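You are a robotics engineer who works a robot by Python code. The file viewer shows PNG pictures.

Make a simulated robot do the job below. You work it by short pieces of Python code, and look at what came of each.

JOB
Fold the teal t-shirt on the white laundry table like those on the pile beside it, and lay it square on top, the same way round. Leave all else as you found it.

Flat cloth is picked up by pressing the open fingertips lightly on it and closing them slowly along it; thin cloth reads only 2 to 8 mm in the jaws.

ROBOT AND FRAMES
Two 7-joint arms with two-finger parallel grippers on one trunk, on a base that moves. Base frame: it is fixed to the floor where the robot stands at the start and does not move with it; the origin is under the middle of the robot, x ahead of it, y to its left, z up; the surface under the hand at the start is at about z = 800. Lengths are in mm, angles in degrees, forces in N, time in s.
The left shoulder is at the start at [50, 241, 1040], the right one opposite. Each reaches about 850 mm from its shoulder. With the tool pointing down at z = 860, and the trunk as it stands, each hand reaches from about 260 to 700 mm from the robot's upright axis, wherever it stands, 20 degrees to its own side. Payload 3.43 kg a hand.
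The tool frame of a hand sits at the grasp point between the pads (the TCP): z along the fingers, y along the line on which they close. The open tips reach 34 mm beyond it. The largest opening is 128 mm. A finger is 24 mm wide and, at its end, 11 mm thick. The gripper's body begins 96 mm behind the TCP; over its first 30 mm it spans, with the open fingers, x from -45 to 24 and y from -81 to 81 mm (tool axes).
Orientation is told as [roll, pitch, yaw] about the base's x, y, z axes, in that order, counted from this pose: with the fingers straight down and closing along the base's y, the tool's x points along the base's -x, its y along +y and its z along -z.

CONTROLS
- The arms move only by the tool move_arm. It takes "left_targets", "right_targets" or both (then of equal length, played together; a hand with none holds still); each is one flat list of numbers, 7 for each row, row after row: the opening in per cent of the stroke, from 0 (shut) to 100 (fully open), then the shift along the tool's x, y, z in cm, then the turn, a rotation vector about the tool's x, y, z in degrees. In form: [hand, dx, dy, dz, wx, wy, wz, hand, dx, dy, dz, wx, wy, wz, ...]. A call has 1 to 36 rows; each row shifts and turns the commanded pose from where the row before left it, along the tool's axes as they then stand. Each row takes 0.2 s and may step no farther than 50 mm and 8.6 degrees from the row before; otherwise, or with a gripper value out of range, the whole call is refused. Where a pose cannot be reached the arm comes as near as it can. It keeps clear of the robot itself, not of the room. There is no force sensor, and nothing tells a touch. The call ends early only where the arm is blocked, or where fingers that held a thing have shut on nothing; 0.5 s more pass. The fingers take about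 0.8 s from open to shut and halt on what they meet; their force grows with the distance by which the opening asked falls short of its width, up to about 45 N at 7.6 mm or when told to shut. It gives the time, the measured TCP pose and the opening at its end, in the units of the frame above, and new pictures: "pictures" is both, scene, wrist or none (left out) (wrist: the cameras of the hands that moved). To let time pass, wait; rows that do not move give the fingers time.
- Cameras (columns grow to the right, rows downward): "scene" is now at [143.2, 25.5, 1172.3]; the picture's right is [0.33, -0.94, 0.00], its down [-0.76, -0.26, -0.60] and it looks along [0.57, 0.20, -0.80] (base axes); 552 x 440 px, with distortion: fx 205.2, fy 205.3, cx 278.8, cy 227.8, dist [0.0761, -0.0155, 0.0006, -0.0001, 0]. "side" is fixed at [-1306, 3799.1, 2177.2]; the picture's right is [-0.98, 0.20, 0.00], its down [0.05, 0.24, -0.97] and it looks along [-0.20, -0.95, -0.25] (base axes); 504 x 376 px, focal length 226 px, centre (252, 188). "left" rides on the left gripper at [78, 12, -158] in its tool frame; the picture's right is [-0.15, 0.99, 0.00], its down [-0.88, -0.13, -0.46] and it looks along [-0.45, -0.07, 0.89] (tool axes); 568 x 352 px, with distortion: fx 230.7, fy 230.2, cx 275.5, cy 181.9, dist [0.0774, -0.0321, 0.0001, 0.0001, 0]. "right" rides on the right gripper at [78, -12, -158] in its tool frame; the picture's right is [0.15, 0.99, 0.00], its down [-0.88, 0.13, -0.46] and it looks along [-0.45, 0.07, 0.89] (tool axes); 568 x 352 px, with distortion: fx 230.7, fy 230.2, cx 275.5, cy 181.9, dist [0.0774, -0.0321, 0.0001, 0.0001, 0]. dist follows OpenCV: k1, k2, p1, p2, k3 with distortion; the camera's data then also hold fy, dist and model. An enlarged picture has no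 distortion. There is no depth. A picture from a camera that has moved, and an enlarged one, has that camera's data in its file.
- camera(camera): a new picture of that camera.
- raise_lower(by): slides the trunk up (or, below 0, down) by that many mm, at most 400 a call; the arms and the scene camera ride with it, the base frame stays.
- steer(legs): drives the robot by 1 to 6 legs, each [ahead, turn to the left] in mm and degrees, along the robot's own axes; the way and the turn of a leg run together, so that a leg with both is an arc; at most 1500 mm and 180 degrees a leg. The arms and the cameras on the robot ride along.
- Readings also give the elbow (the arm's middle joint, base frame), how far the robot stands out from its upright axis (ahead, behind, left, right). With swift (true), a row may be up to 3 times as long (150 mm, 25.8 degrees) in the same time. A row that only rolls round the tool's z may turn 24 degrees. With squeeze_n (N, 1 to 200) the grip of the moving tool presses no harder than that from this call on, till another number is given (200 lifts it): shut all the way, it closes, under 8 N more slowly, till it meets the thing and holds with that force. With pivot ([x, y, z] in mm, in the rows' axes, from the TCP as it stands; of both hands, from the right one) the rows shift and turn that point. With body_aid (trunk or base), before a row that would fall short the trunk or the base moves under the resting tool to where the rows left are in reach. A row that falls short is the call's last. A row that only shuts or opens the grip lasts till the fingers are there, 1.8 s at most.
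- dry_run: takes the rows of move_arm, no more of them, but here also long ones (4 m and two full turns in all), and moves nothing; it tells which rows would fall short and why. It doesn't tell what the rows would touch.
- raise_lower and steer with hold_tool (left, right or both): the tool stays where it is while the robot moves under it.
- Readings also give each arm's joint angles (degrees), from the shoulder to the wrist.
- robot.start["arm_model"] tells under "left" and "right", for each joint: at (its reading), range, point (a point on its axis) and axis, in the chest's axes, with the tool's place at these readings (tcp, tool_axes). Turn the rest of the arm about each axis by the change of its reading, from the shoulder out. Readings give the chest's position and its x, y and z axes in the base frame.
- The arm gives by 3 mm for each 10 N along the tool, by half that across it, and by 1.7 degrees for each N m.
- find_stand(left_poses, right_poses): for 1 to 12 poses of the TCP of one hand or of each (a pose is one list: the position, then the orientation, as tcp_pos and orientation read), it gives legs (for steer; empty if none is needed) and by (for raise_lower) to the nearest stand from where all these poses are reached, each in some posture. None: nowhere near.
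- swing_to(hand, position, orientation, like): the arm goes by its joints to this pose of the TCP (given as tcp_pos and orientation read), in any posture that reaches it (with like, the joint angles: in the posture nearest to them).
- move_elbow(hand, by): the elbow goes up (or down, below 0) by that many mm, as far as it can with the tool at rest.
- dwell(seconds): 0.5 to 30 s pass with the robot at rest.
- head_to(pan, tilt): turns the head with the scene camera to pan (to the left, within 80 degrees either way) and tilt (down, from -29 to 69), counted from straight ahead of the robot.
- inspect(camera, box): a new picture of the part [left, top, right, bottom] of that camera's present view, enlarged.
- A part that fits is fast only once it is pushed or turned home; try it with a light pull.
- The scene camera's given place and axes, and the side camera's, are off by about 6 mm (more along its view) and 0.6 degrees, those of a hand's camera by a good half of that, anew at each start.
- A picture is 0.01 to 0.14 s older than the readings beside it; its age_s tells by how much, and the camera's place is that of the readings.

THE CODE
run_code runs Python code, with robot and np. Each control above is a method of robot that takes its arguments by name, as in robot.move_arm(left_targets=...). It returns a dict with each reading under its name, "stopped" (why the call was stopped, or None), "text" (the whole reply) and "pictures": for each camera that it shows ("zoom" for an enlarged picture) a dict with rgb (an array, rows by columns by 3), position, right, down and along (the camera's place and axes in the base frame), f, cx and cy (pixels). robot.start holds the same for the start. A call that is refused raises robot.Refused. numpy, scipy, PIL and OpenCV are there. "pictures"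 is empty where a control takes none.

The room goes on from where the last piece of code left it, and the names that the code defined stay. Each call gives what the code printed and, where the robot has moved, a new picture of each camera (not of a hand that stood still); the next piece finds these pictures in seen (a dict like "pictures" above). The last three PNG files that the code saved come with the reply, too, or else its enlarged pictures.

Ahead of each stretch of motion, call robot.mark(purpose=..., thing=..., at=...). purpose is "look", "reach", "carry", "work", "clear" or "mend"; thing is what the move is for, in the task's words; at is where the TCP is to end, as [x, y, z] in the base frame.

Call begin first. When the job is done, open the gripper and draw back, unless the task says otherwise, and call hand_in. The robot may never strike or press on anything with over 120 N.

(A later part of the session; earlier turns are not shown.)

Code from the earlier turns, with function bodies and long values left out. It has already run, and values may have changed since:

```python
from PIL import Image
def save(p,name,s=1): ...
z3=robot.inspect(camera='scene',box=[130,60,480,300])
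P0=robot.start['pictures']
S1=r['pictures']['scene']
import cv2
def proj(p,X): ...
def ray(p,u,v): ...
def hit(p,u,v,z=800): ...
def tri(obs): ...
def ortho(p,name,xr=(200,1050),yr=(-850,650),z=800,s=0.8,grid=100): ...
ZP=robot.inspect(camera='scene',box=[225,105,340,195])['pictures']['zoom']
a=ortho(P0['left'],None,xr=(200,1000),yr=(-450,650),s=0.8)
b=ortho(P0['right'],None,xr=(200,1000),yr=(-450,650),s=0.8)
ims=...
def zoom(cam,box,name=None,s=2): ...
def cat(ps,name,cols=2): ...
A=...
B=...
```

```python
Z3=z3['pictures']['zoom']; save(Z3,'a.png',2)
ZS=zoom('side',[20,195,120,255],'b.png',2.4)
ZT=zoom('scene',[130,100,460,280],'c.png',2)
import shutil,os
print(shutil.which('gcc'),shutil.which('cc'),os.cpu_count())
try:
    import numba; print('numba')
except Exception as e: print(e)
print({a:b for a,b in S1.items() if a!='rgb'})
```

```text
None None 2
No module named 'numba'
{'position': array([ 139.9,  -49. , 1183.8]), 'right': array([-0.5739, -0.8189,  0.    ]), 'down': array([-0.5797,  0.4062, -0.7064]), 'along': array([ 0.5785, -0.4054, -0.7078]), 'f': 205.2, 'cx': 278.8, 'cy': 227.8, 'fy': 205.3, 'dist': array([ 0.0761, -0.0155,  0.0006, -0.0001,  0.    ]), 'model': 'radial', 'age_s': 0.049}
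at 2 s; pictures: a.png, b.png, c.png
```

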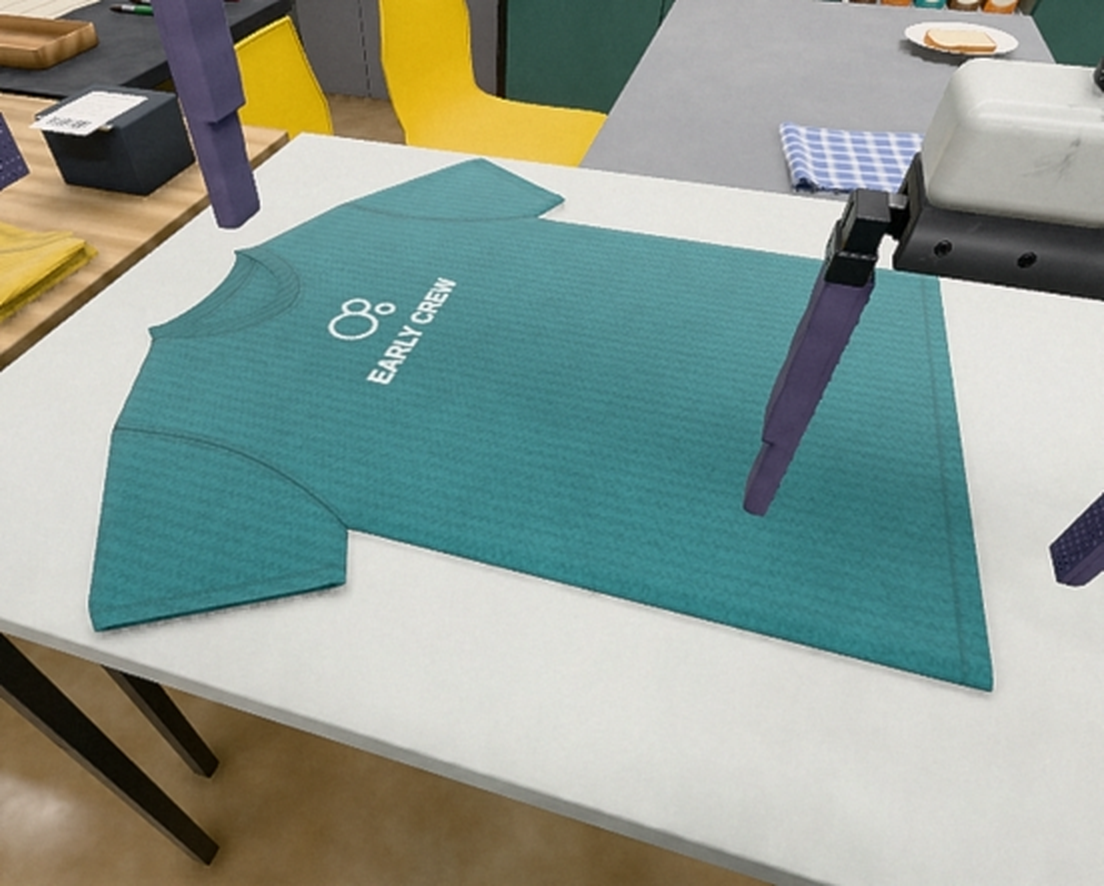

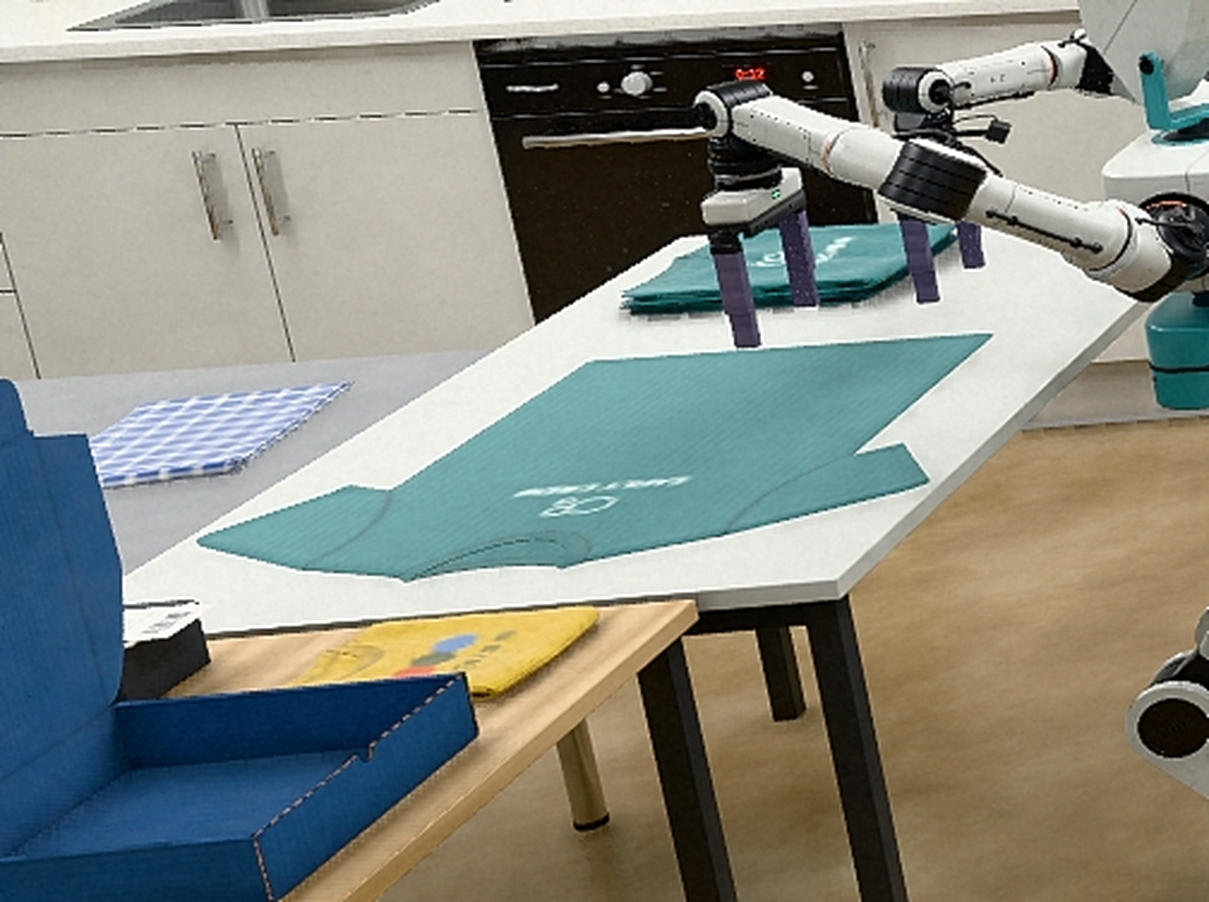

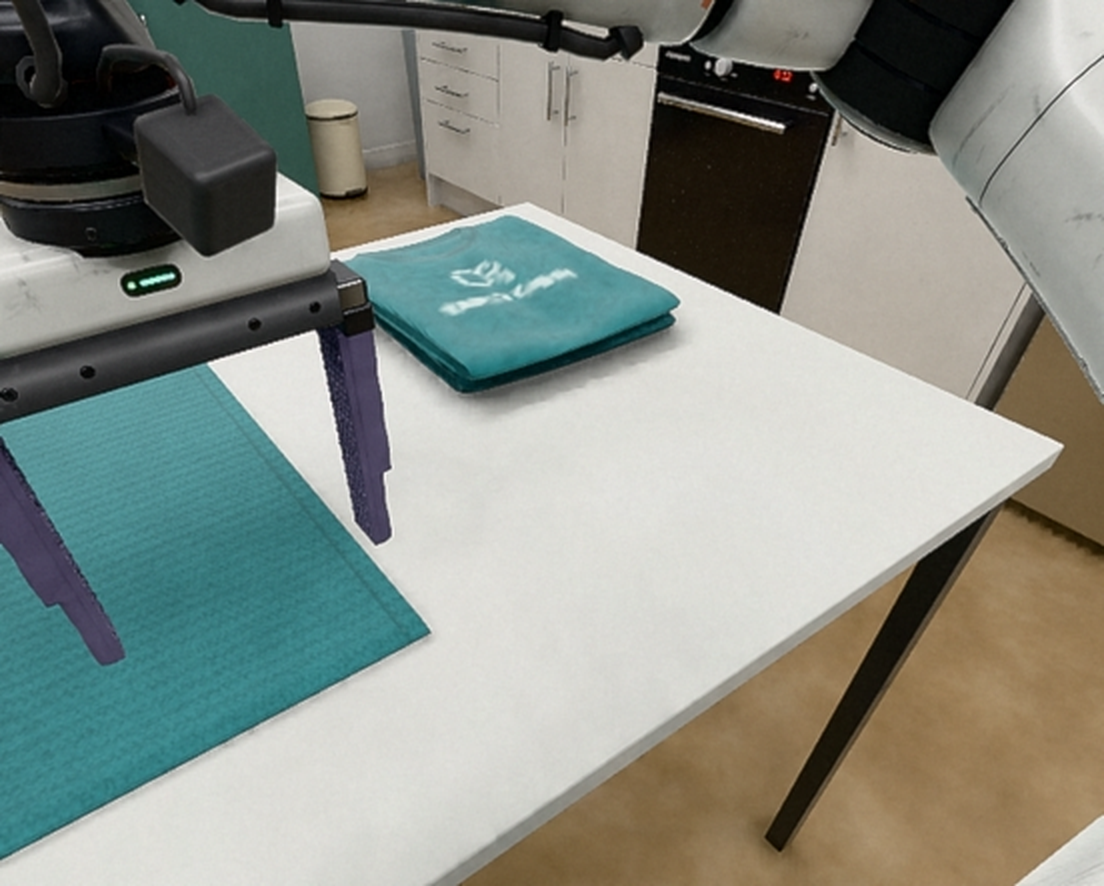

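```python
from scipy.optimize import least_squares
from scipy.spatial.transform import Rotation as Rot
def corr(p,e):
    q=dict(p); R=np.stack([p['right'],p['down'],p['along']],1)
    u,_,vt=np.linalg.svd(R); R=u@vt
    R2=R@Rot.from_rotvec(np.radians(e[:3])).as_matrix()
    q['right'],q['down'],q['along']=R2.T; q['position']=p['position']+R@e[3:]
    return q
OBS=[('scene',Z3,2,dict(hemN=(992,690),pitN=(349,528),slN1=(346,583),slN2=(95,630),shN=(114,429),nkN=(149,329),nkF=(238,251),shF=(337,206),slF2=(483,158),slF1=(565,199),pitF=(541,217),tabFL=(301,133),logo=(353,326))),
('scene',P0['scene'],1,dict(tabNL=(57,213))),
('side',ZS,2.4,dict(hemN=(992,334),hemF=(588,362),pitN=(857,453),slN1=(903,444),slN2=(929,482),shN=(728,534),nkN=(562,568),nkF=(407,581),shF=(305,569),slF2=(196,541),slF1=(352,486),pitF=(391,490),tabNL=(836,581),tabFR=(682,237),logo=(588,505))),
('scene',ZT,2,dict(hemN=(431,632),tabNR=(1063,446),tabFR=(526,203))),
('scene',S1,2,dict(pitN=(9,765),slN1=(35,810),slF1=(85,382),pitF=(70,403),hemN=(517,491))),
('left',P0['left'],2,dict(pitN=(439,245),slN1=(399,191),slN2=(551,29),shN=(714,252),logo=(593,455))),
('right',P0['right'],2,dict(hemN=(397,241),pitN=(1017,327),slN1=(1032,255),nkF=(1088,657)))]
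names=sorted({n for o in OBS for n in o[3]}); cams=['scene','side','left','right']
X0={}
for c,p,s,d in OBS[::-1]:
    for n,(u,v) in d.items():
        if n not in X0 or c=='scene': X0[n]=hit(p,u/s,v/s,803)
def res(x):
    E=x[:24].reshape(4,6); zt=x[24]; X=dict(zip(names,x[25:].reshape(-1,3))); r=[]
    for c,p,s,d in OBS:
        q=corr(p,E[cams.index(c)])
        for n,(u,v) in d.items(): r+=list((proj(q,X[n])-[u/s,v/s])/0.7)
    for i,c in enumerate(cams):
        k=1 if i<2 else 0.55
        r+=list(E[i,:3]/(0.4*k))+list(E[i,3:]/(4*k))
    for n in names:
        r.append((X[n][2]-zt-(0 if n.startswith('tab') else (6 if n in('slN1','slN2') else 3)))/(0.3 if n.startswith('tab') else 2))
    r+=[(X['tabNL'][0]-X['tabNR'][0])/3,(X['tabFL'][0]-X['tabFR'][0])/3,(X['tabNL'][1]-X['tabFL'][1])/3,(X['tabNR'][1]-X['tabFR'][1])/3]
    return np.array(r)
sol=least_squares(res,np.r_[np.zeros(24),800,np.concatenate([X0[n] for n in names])],loss='soft_l1')
E=dict(zip(cams,sol.x[:24].reshape(4,6))); PT=dict(zip(names,sol.x[25:].reshape(-1,3)))
np.set_printoptions(precision=1,suppress=True)
print('table z',sol.x[24],'rms',np.sqrt(np.mean(sol.fun**2)))
for c in cams: print(c,np.round(E[c],2).tolist())
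for n in names: print(n,PT[n])
zp=corr(ZP,E['scene'])
for n,uv in dict(NLtop=(437,640),NLbot=(410,695),NRtop=(1015,438),NRbot=(985,512),FR=(535,197),nkR=(395,232),nkL=(120,303),FL=(80,322)).items():
    print(n,[hit(zp,uv[0]/2,uv[1]/2,z) for z in (802,820,830,840)])
ZS2=zoom('side',[68,203,102,220],'a.png',2.4)
q=corr(ZS2,E['side'])
for X in ([660,-390,800],[660,-390,840],[990,-390,800],[990,-390,840],[660,-670,840],[990,-670,840]): print(X,proj(q,X)*2.4)
```

```text
table z 801.9295470782947 rms 0.5890051422607713
scene [0.3, -0.11, 0.66, -0.13, -0.09, 14.04]
side [-0.1, -0.09, 0.26, -1.41, -1.22, -0.93]
left [0.23, 0.01, -0.06, 0.24, -3.42, -0.45]
right [0.07, -0.02, -0.14, 0.37, 1.13, -0.33]
hemF [ 930.2 -200.8  804.9]
hemN [ 431.8 -194.3  805.8]
logo [667.2 326.2 805.4]
nkF [757.7 505.  805.3]
nkN [603.3 508.1 804.8]
pitF [931.9 217.2 805. ]
pitN [430.1 220.1 805. ]
shF [887.4 449.7 805.4]
shN [468.8 447.3 805.8]
slF1 [980.4 202.1 806.7]
slF2 [1065.4  330.4  804.8]
slN1 [384.7 200.7 806.1]
slN2 [300.2 335.  806.8]
tabFL [1080.3  597.3  801.9]
tabFR [1081.3 -761.   801.9]
tabNL [292.  596.2 801.9]
tabNR [ 290.9 -761.   801.9]
NLtop [array([ 702.6, -408.5,  802. ]), array([ 675.8, -391.4,  820. ]), array([ 660.8, -381.9,  830. ]), array([ 645.9, -372.4,  840. ])]
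NLbot [array([ 676.6, -379.7,  802. ]), array([ 651. , -363.9,  820. ]), array([ 636.8, -355.2,  830. ]), array([ 622.6, -346.5,  840. ])]
NRtop [array([ 696.6, -699.9,  802. ]), array([ 670. , -668.6,  820. ]), array([ 655.3, -651.3,  830. ]), array([ 640.5, -633.9,  840. ])]
NRbot [array([ 655.7, -641.5,  802. ]), array([ 631.2, -613.1,  820. ]), array([ 617.5, -597.3,  830. ]), array([ 603.9, -581.5,  840. ])]
FR [array([1055. , -706.9,  802. ]), array([1011.2, -675.3,  820. ]), array([ 986.8, -657.8,  830. ]), array([ 962.4, -640.3,  840. ])]
nkR [array([1057. , -619.6,  802. ]), array([1013. , -592.3,  820. ]), array([ 988.6, -577.1,  830. ]), array([ 964.2, -561.9,  840. ])]
nkL [array([1058. , -462.3,  802. ]), array([1014. , -442.6,  820. ]), array([ 989.5, -431.6,  830. ]), array([ 965.1, -420.7,  840. ])]
FL [array([1048.7, -436.3,  802. ]), array([1005.1, -417.9,  820. ]), array([ 980.9, -407.6,  830. ]), array([ 956.7, -397.3,  840. ])]
[660, -390, 800] [872.5 491.7]
[660, -390, 840] [857.7 414.4]
[990, -390, 800] [104.7 544.3]
[990, -390, 840] [ 87.7 465.9]
[660, -670, 840] [1108.8  233.1]
[990, -670, 840] [392.4 278.4]
at 2 s; pictures: a.png
```

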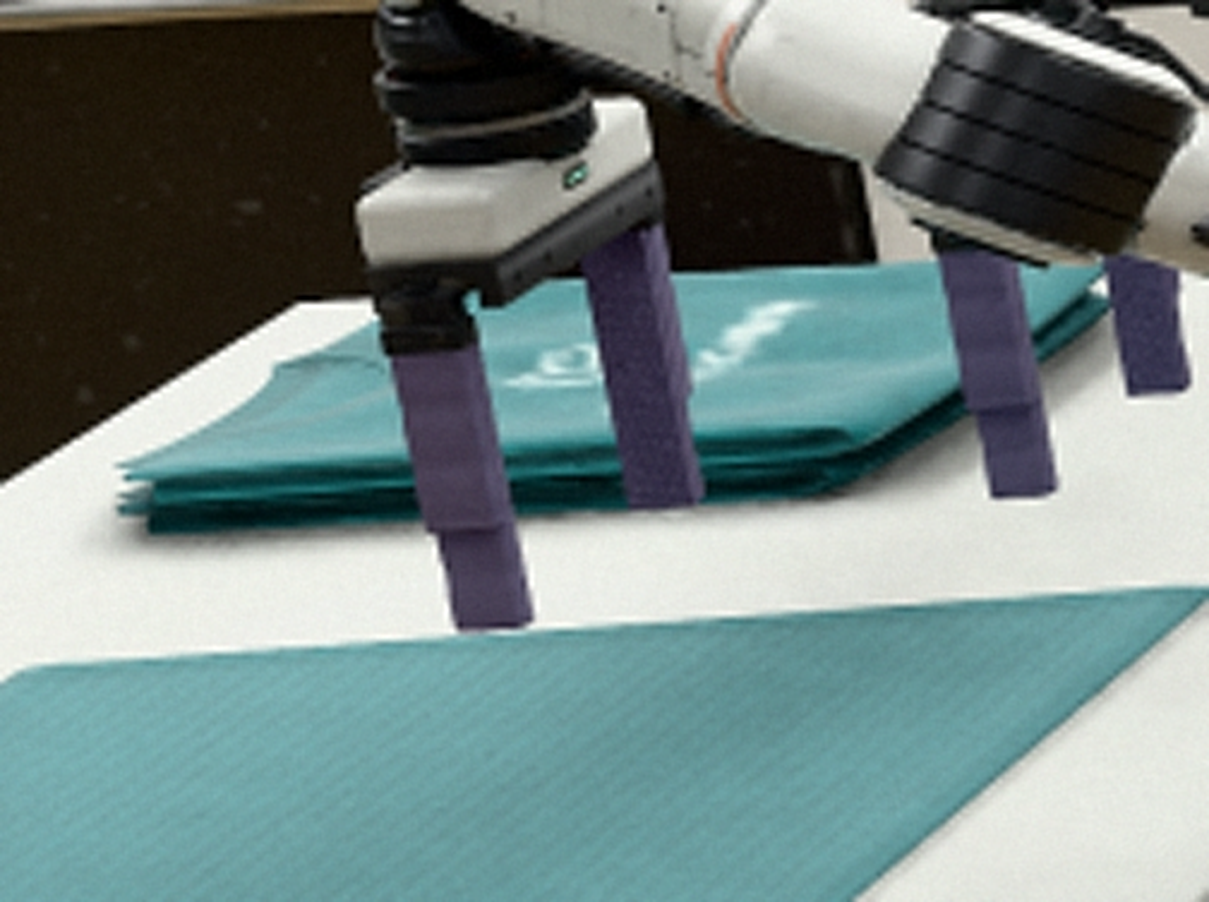

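```python
q=corr(ZS,E['side'])
def hity(p,u,v,y):
    d=ray(p,u,v); return p['position']+d*(y-p['position'][1])/d[1]
for n,(u,v) in dict(waist=(1146,335),waistbot=(1160,408),chest=(1103,175),knee=(1127,725),frame=(845,597),framebot=(810,625)).items():
    print(n,[hity(q,u/2.4,v/2.4,y) for y in ((0,60,120,200) if 'frame' not in n else (570,))])
R0=np.diag([-1.,1,-1])
def Rm(rpy): return Rot.from_euler('xyz',rpy,degrees=True).as_matrix()@R0
def rpy(R): return Rot.from_matrix(R@R0.T).as_euler('xyz',degrees=True)
for yaw in (90,-90):
    for x in (543,700,818):
        r=robot.find_stand(left_poses=[[x,455,836,0,0,yaw]],right_poses=[[x,-178,836,0,0,-yaw]])
        print(yaw,x,r['text'])
def onerow(p0,R_0,p1,R_1,g):
    return [g,*(R_0.T@(np.array(p1)-p0)/10),*np.degrees(Rot.from_matrix(R_0.T@R_1).as_rotvec())]
st=robot.start
for yaw in (90,-90):
    r=robot.dry_run(left_targets=onerow(np.array(st['left_tcp_pos']),Rm(st['left_orientation']),[543,455,836],Rm([0,0,yaw]),40),right_targets=onerow(np.array(st['right_tcp_pos']),Rm(st['right_orientation']),[543,-178,836],Rm([0,0,-yaw]),40))
    print(yaw,r)
```

```text
waist [array([168.6,  -0. , 856.2]), array([145.3,  60. , 877. ]), array([122.1, 120. , 897.9]), array([ 91.1, 200. , 925.8])]
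waistbot [array([166.3,   0. , 751.7]), array([143.1,  60. , 774.2]), array([119.9, 120. , 796.8]), array([ 88.9, 200. , 826.8])]
chest [array([ 188.,    0., 1081.]), array([ 164.4,   60. , 1098.3]), array([ 140.9,  120. , 1115.6]), array([ 109.4,  200. , 1138.8])]
knee [array([272.1,   0. , 293.6]), array([247.2,  60. , 323.4]), array([222.3, 120. , 353.2]), array([189.1, 200. , 392.9])]
frame [array([298.6, 570. , 768. ])]
framebot [array([338.9, 570. , 737.7])]
90 543 legs: [[75.0, 0.0]]
by: 0.0
90 700 legs: [[0.0, 45.0], [212.1, 0.0], [0.0, -45.0]]
by: 100.0
90 818 legs: None
by: None
-90 543 legs: [[75.0, 0.0]]
by: 0.0
-90 700 legs: [[0.0, 45.0], [212.1, 0.0], [0.0, -45.0]]
by: 100.0
-90 818 legs: None
by: None
90 {'stopped': None, 'text': 'every row is in reach', 'every row is in reach': '', 'pictures': {}}
-90 {'stopped': None, 'text': 'left hand would fall short: row 1 (row 1: joint 7 at its end (1 is at the shoulder); short by 193.0 mm and 64.0 degrees; another posture of the arm reaches the last pose; with body_aid the robot looks for a place from which the rows are in reach)\nright hand would fall short: row 1 (row 1: joint 7 at its end (1 is at the shoulder); short by 76.0 mm and 39.0 degrees; another posture of the arm reaches the last pose; with body_aid the robot looks for a place from which the rows are in reach)', 'left hand would fall short': 'row 1 (row 1: joint 7 at its end (1 is at the shoulder); short by 193.0 mm and 64.0 degrees; another posture of the arm reaches the last pose; with body_aid the robot looks for a place from which the rows are in reach)', 'right hand would fall short': 'row 1 (row 1: joint 7 at its end (1 is at the shoulder); short by 76.0 mm and 39.0 degrees; another posture of the arm reaches the last pose; with body_aid the robot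 looks for a place from which the rows are in reach)', 'pictures': {}}
at 2 s; pictures: scene, side
```

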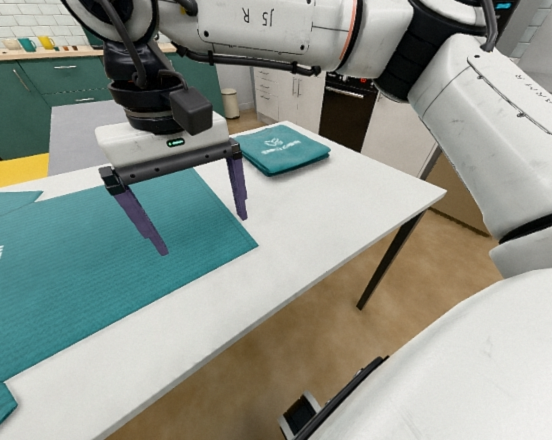

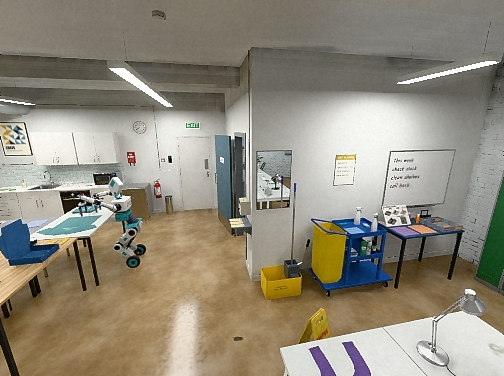

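```python
from scipy.spatial.transform import Slerp
CMD={}
def sync(r):
    for h in('left','right'):
        CMD[h]=[np.array(r[h+'_tcp_pos'],float),Rm(r[h+'_orientation']),CMD[h][2] if h in CMD else 128.]
sync(robot.start)
def RT(yaw,tilt=0,az=0):
    # fingers leaned by tilt toward azimuth az
    ax=np.array([np.sin(np.radians(az)),-np.cos(np.radians(az)),0])
    return Rot.from_rotvec(ax*np.radians(tilt)).as_matrix()@Rm([0,0,yaw])
def seg(a,b,n,ease=False):
    sl=Slerp([0,1],Rot.from_matrix([a[1],b[1]])); out=[]
    for i in range(1,n+1):
        t=i/n
        if ease: t=0.5*t+0.5*(3*t*t-2*t**3)
        out.append([np.array(a[0],float)*(1-t)+np.array(b[0],float)*t,sl(t).as_matrix(),a[2]*(1-t)+b[2]*t])
    return out
def rows(start,W):
    out=[];p,R,_=start
    for q,Q,g in W:
        out+=onerow(p,R,q,Q,float(np.clip(g/128*100,0,100))); p,R=np.array(q,float),Q
    return [float(v) for v in out]
LAST=None
def go(L=None,R=None,dry=False,**kw):
    global LAST
    a={}
    if L is not None: a['left_targets']=rows(CMD['left'],L)
    if R is not None: a['right_targets']=rows(CMD['right'],R)
    if dry:
        for k,v in a.items():
            m=np.array(v).reshape(-1,7); print(k,len(m),'max step',round(np.linalg.norm(m[:,1:4],axis=1).max()*10,1),round(np.linalg.norm(m[:,4:],axis=1).max(),1))
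        r=robot.dry_run(**a); print(r['text']); return r
    r=robot.move_arm(**a,**kw); LAST=r
    for h,W in(('left',L),('right',R)):
        if W is not None: CMD[h]=[np.array(W[-1][0],float),W[-1][1],W[-1][2]]
    print('t',r['time'],'stopped',r['stopped'],'base',r['robot x, y, heading'],'chest',r['chest position'])
    for h in('left','right'):
        print(h,r[h+'_tcp_pos'],r[h+'_orientation'],'open',r[h+'_opening'],'err',np.array(r[h+'_tcp_pos'])-CMD[h][0],'q',r[h+'_joint angles'])
    if r['stopped']: print(r['text'])
    return r
def cam(c):
    return corr(robot.camera(camera=c)['pictures'][c],E[c])
XN=543.5
L=seg(CMD['left'],[[XN,450,862],RT(90),50],13,True); R=seg(CMD['right'],[[XN,-177,862],RT(-90),50],13,True)
d=go(L,R,dry=True)
if 'every row' in d['text']:
    robot.mark(purpose='look',thing='teal t-shirt',at=[429.8,-97.2,945.0])
    robot.head_to(pan=12,tilt=50)
    robot.mark(purpose='reach',thing='teal t-shirt, near fold line at shoulder and hem',at=[XN,450,862])
    go(L,R)
```

```text
left_targets 13 max step 23.9 8.6
right_targets 13 max step 15.5 8.6
every row is in reach
t 6.2 stopped None base [2.7, 1.2, 0.3] chest [-0.0, 0.0, 1039.9]
left [543.3, 449.7, 861.9] [0.3, 0.2, 90.3] open 50.0 err [-0.2 -0.3 -0.1] q [113.8, 50.9, -121.7, 63.4, -70.8, 85.8, -82.2]
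right [544.0, -176.9, 861.5] [-0.3, 0.1, -89.8] open 50.0 err [ 0.5  0.1 -0.5] q [104.5, 29.7, -102.9, 76.9, -76.2, 87.7, -44.7]
at 6 s; pictures: scene, right, left, side
```

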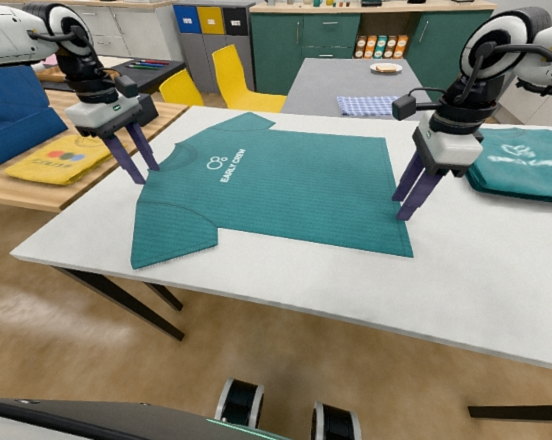

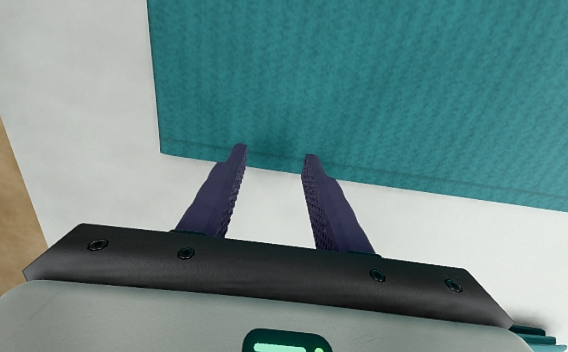

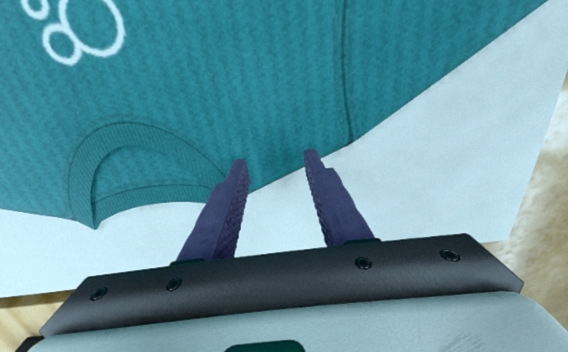

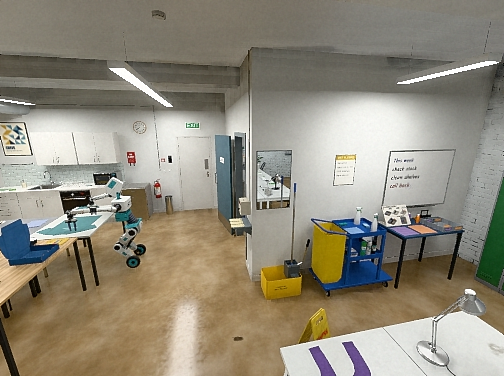

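```python
H1={k:seen[k] for k in('left','right','scene')}
ims=[np.array(Image.fromarray(np.asarray(H1[k]['rgb']).astype(np.uint8)).resize((1136,704),Image.LANCZOS)) for k in('left','right')]
Image.fromarray(np.vstack(ims)).save('a.png')
a=ortho(corr(H1['left'],E['left']),None,xr=(400,800),yr=(280,580),z=805,s=2,grid=50)
b=ortho(corr(H1['right'],E['right']),None,xr=(400,800),yr=(-300,0),z=805,s=2,grid=50)
Image.fromarray(np.hstack([a,b])).save('b.png')
ortho(corr(H1['scene'],E['scene']),'c.png',xr=(250,1120),yr=(-750,650),z=805,s=0.85);
```

```text
at 6 s; pictures: a.png, b.png, c.png
```

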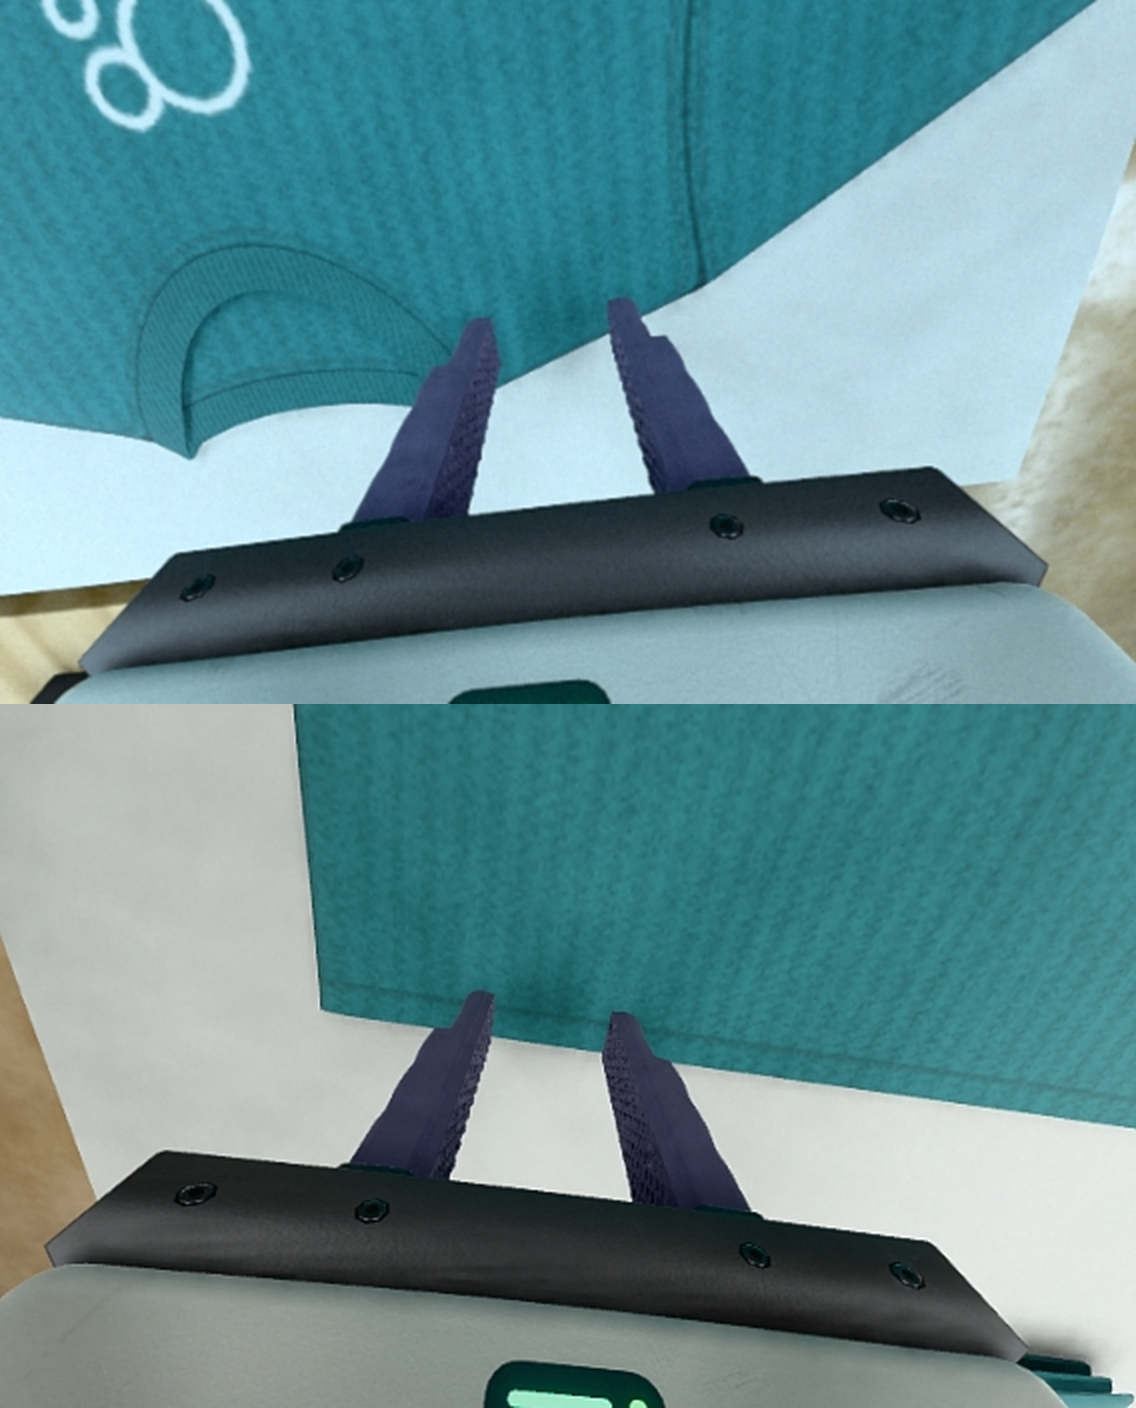

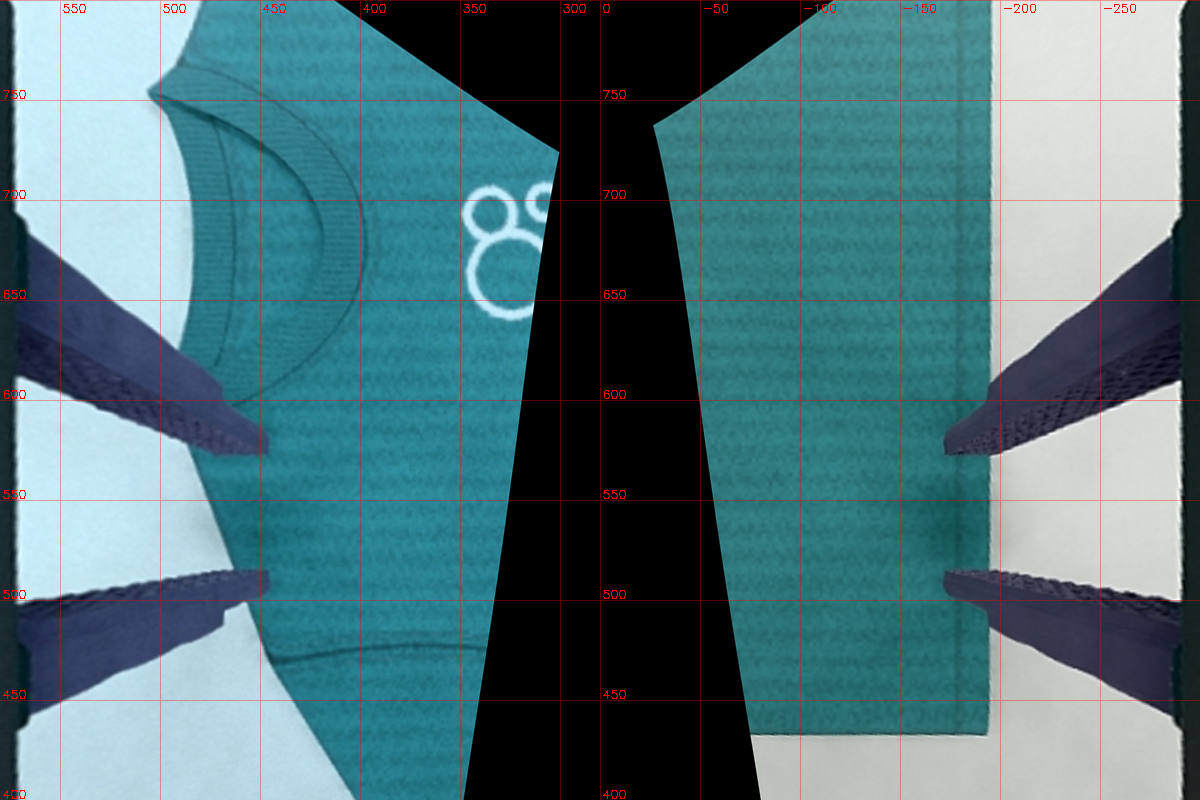

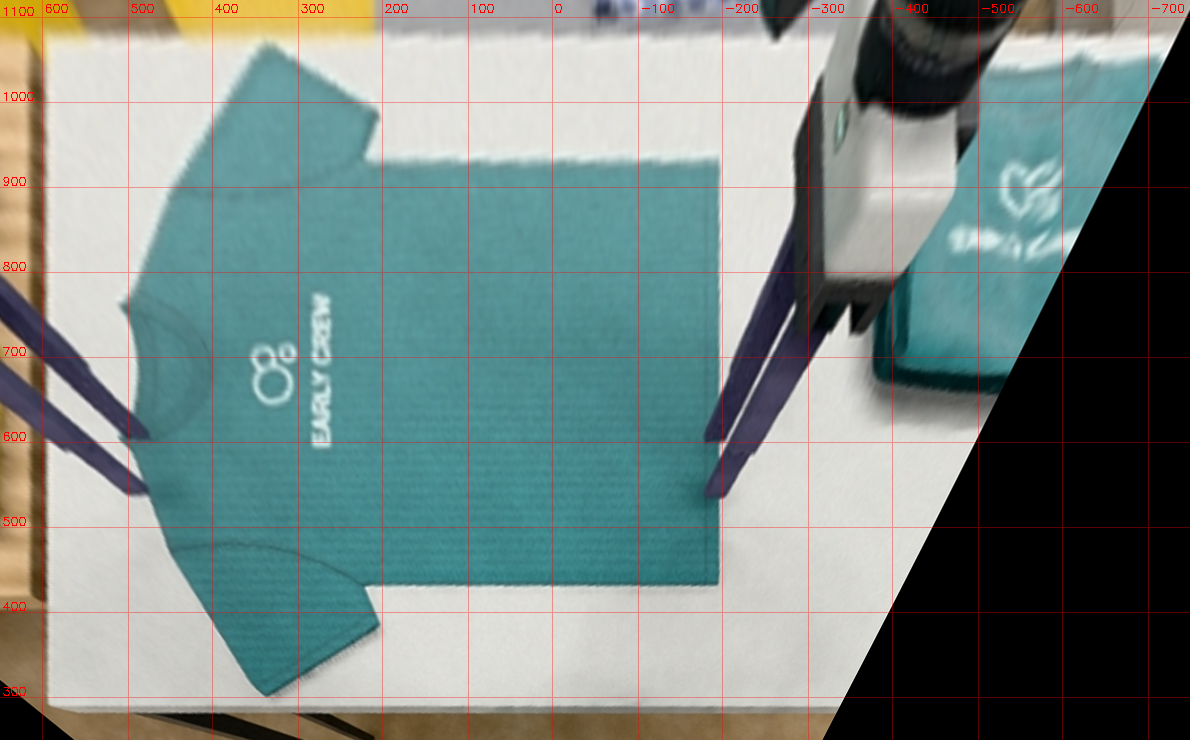

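```python
robot.mark(purpose='reach',thing='teal t-shirt, near fold line at shoulder and hem',at=[XN,450,834])
def way(h,pts):
    # pts: (pos,R,opening,rows)
    cur=CMD[h];W=[]
    for p,Rr,g,n in pts:
        nx=[np.array(cur[0] if p is None else p,float),cur[1] if Rr is None else Rr,cur[2] if g is None else g]
        W+=seg(cur,nx,n);cur=nx
    return W
L=way('left',[([XN,450,842],None,None,2),([XN,450,834],None,None,2)])
R=way('right',[([XN,-177,842],None,None,2),([XN,-177,834],None,None,2)])
go(L,R)
cat([zoom('left',[210,110,350,200]),zoom('right',[210,110,350,200])],'a.png')
```

```text
t 7.5 stopped None base [2.7, 1.2, 0.3] chest [-0.7, -0.1, 1040.1]
left [543.7, 449.7, 836.2] [-0.1, 0.1, 90.1] open 50.0 err [ 0.2 -0.3  2.2] q [111.1, 51.5, -121.7, 64.3, -71.6, 82.5, -81.9]
right [544.0, -177.3, 836.8] [0.1, 0.1, -90.1] open 50.0 err [ 0.5 -0.3  2.8] q [102.2, 30.1, -103.7, 77.9, -78.0, 84.9, -43.8]
at 7 s; pictures: scene, right, left, side, a.png
```

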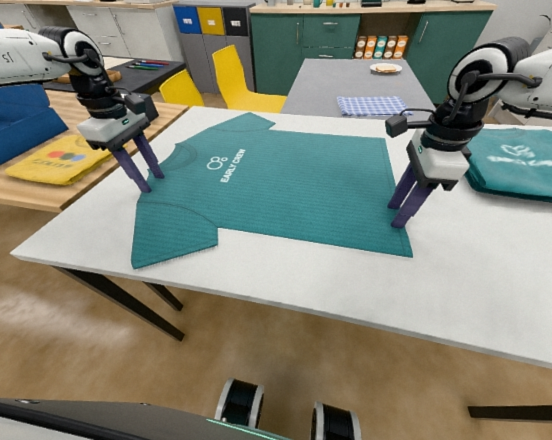

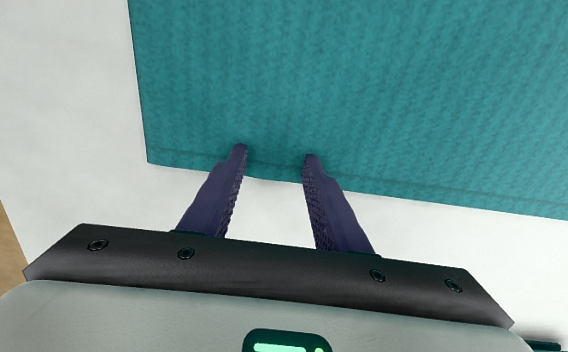

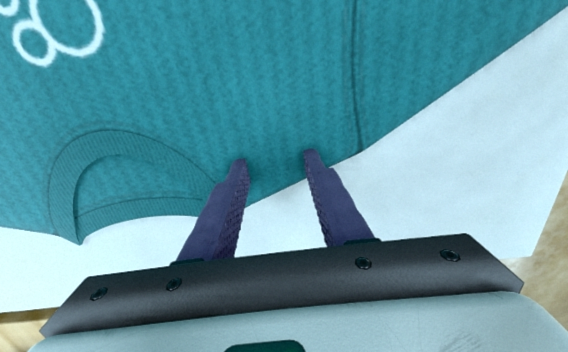

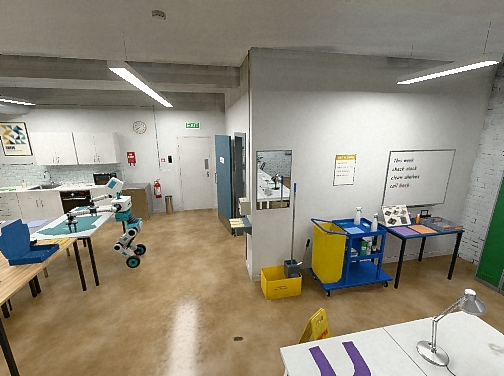

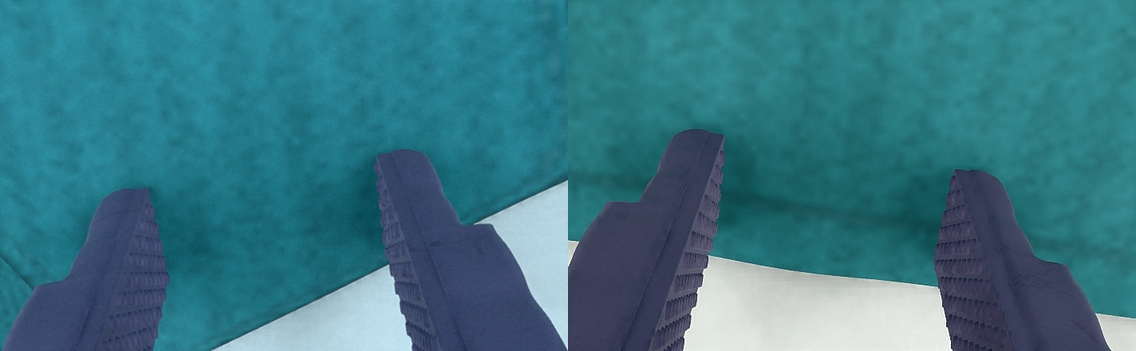

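```python
robot.mark(purpose='work',thing='pinch the teal t-shirt on its near fold line',at=[XN,450,834])
L=way('left',[(None,None,0,10)]);R=way('right',[(None,None,0,10)])
go(L,R)
cat([zoom('left',[200,100,360,210]),zoom('right',[200,100,360,210]),zoom('scene',[110,150,190,215]),zoom('scene',[370,180,450,245])],'a.png')
```

```text
t 16.3 stopped None base [2.7, 1.2, 0.3] chest [-0.7, -0.2, 1039.9]
left [544.1, 448.9, 836.4] [-0.3, 0.2, 89.9] open 4.0 err [ 0.6 -1.1  2.4] q [111.0, 51.6, -121.5, 64.6, -71.8, 82.4, -81.9]
right [543.2, -176.7, 836.8] [-0.1, 0.2, -89.9] open 5.4 err [-0.3  0.3  2.8] q [102.2, 30.0, -103.5, 77.9, -77.9, 85.1, -44.0]
at 16 s; pictures: scene, right, left, side, a.png
```

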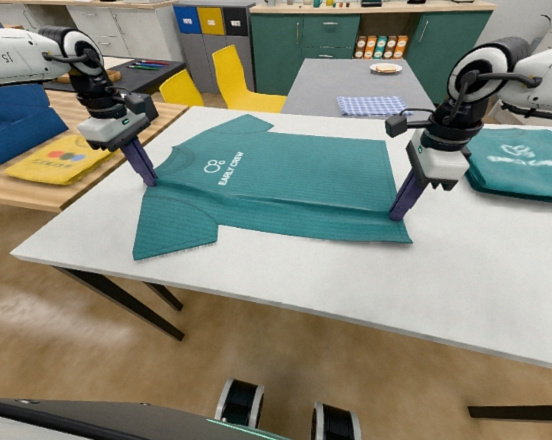

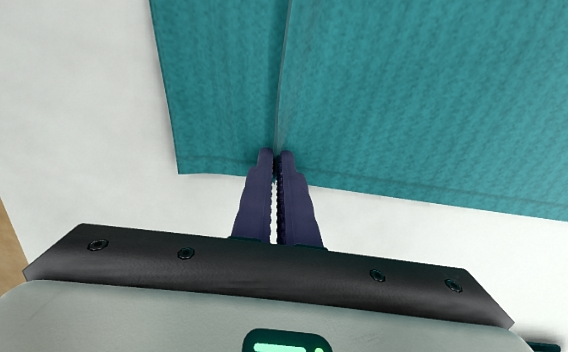

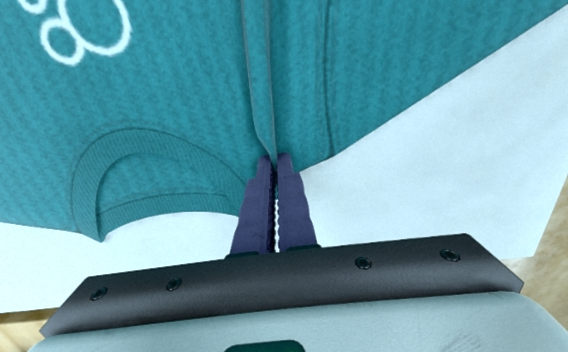

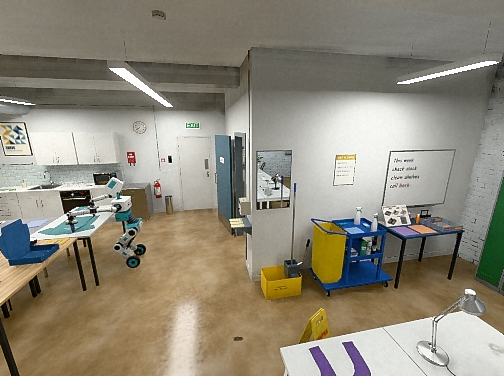

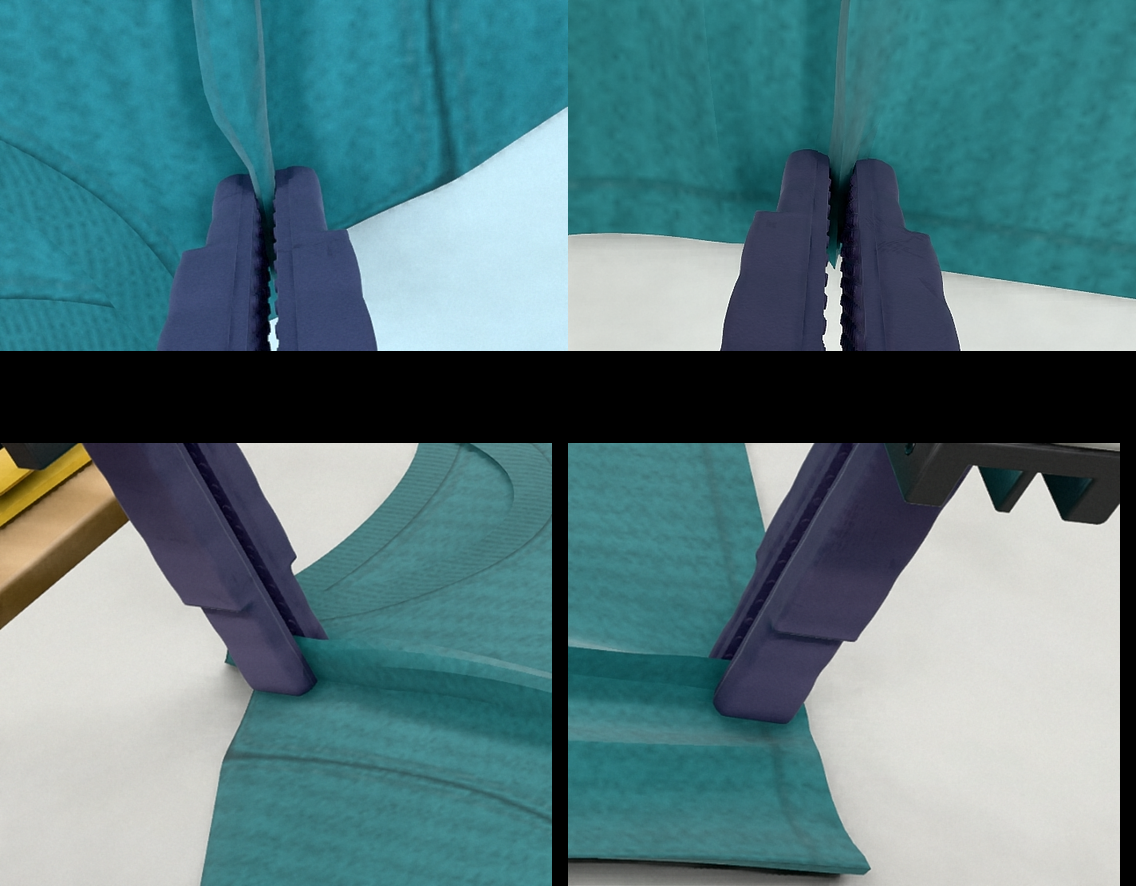

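```python
def tipw(h,pts):
    # pts by fingertip: (tip,R,opening,rows)
    cur=[CMD[h][0]+34*CMD[h][1][:,2],CMD[h][1],CMD[h][2]];W=[]
    for p,Rr,g,n in pts:
        nx=[np.array(cur[0] if p is None else p,float),cur[1] if Rr is None else Rr,cur[2] if g is None else g]
        W+=seg(cur,nx,n);cur=nx
    return [[p-34*Rr[:,2],Rr,g] for p,Rr,g in W]
YL,YR=452,-179
def both(pts,yl,yr,az=0):
    return (tipw('left',[([x,yl,z],RT(90,t,az),g,n) for x,z,t,g,n in pts]),tipw('right',[([x,yr,z],RT(-90,t,az),g,n) for x,z,t,g,n in pts]))
up=[(546,820,0,0,2),(585,910,10,0,4),(655,1015,26,0,5),(675,1045,30,0,3)]
down=[(450,822,30,0,10),(405,816,30,0,3)]
go(*both(up+down,YL,YR),dry=True)
robot.mark(purpose='work',thing='fold the near side of the teal t-shirt under',at=[658,YL,1074])
go(*both(up,YL,YR))
cat([zoom('side',[20,180,120,255]),zoom('scene',[60,40,500,330])],'a.png')
```

```text
left_targets 27 max step 31.7 3.2
right_targets 27 max step 31.7 3.2
every row is in reach
t 19.7 stopped None base [2.7, 1.2, 0.3] chest [0.2, 0.1, 1039.9]
left [657.4, 451.3, 1073.5] [-30.0, 0.0, 90.0] open 4.0 err [-0.6 -0.7 -0.9] q [123.9, 40.9, -111.1, 42.5, -74.1, 79.7, -90.4]
right [657.0, -178.6, 1074.1] [30.1, 0.1, -90.0] open 5.0 err [-1.   0.4 -0.3] q [119.6, 23.0, -97.2, 60.5, -86.7, 83.3, -52.6]
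at 20 s; pictures: scene, right, left, side, a.png
```

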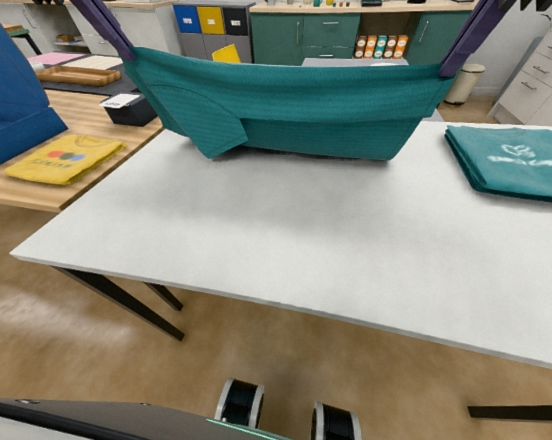

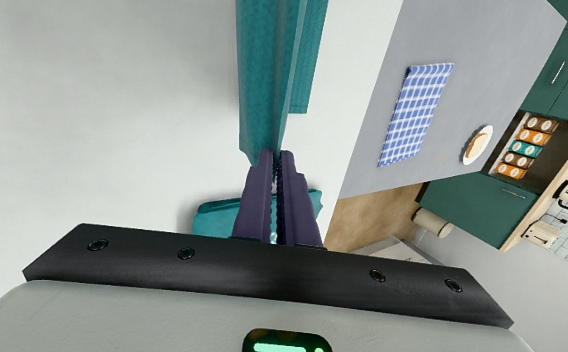

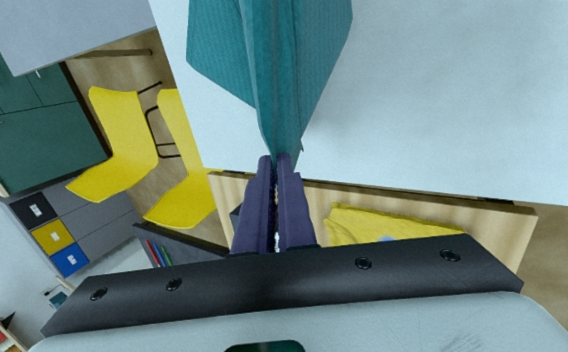

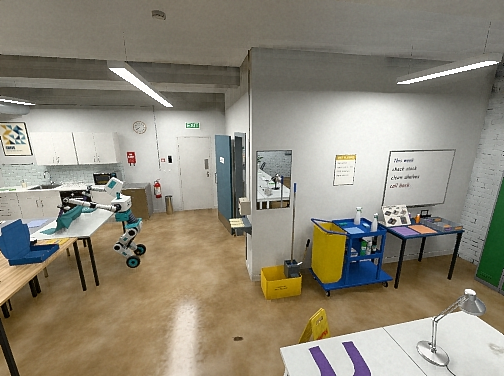

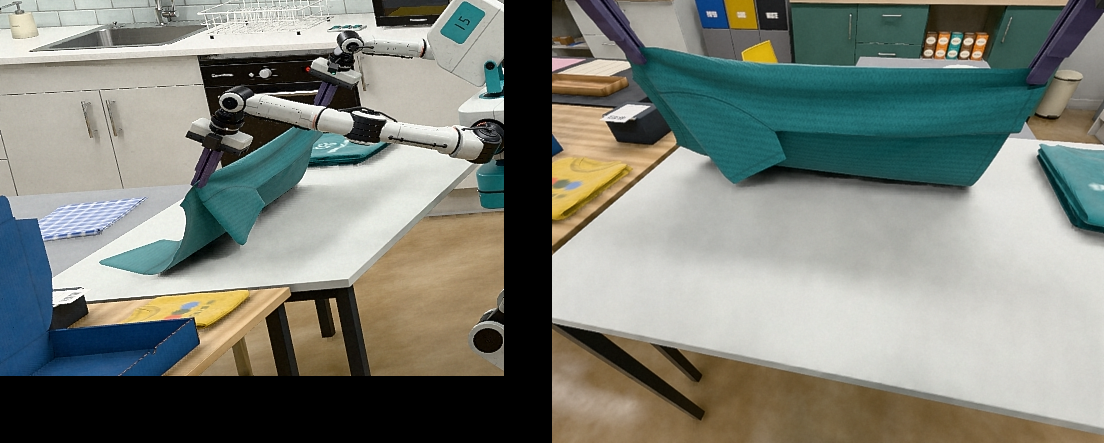

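```python
a=zoom('side',[35,195,90,240],'a.png',2);b=zoom('scene',[110,40,290,175],'b.png',2)
a=corr(a,E['side']);b=corr(b,E['scene'])
s=corr(seen['scene'],E['scene']); sd=corr(robot.inspect(camera='side',box=[20,180,120,255])['pictures']['zoom'],E['side'])
print(tri([(s,211,159),(sd,243,245)]))
print(tri([(s,248,140),(sd,264,205)]))
zoom('left',[170,0,380,170],'c.png',2);
```

```text
(array([667.8, 334.2, 821.1]), [array([-0. ,  0.5]), array([-0.4, -0.4])])
(array([663.9, 208.1, 892.8]), [array([-0.1,  1.1]), array([-0.6, -0.7])])
at 21 s; pictures: a.png, b.png, c.png
```

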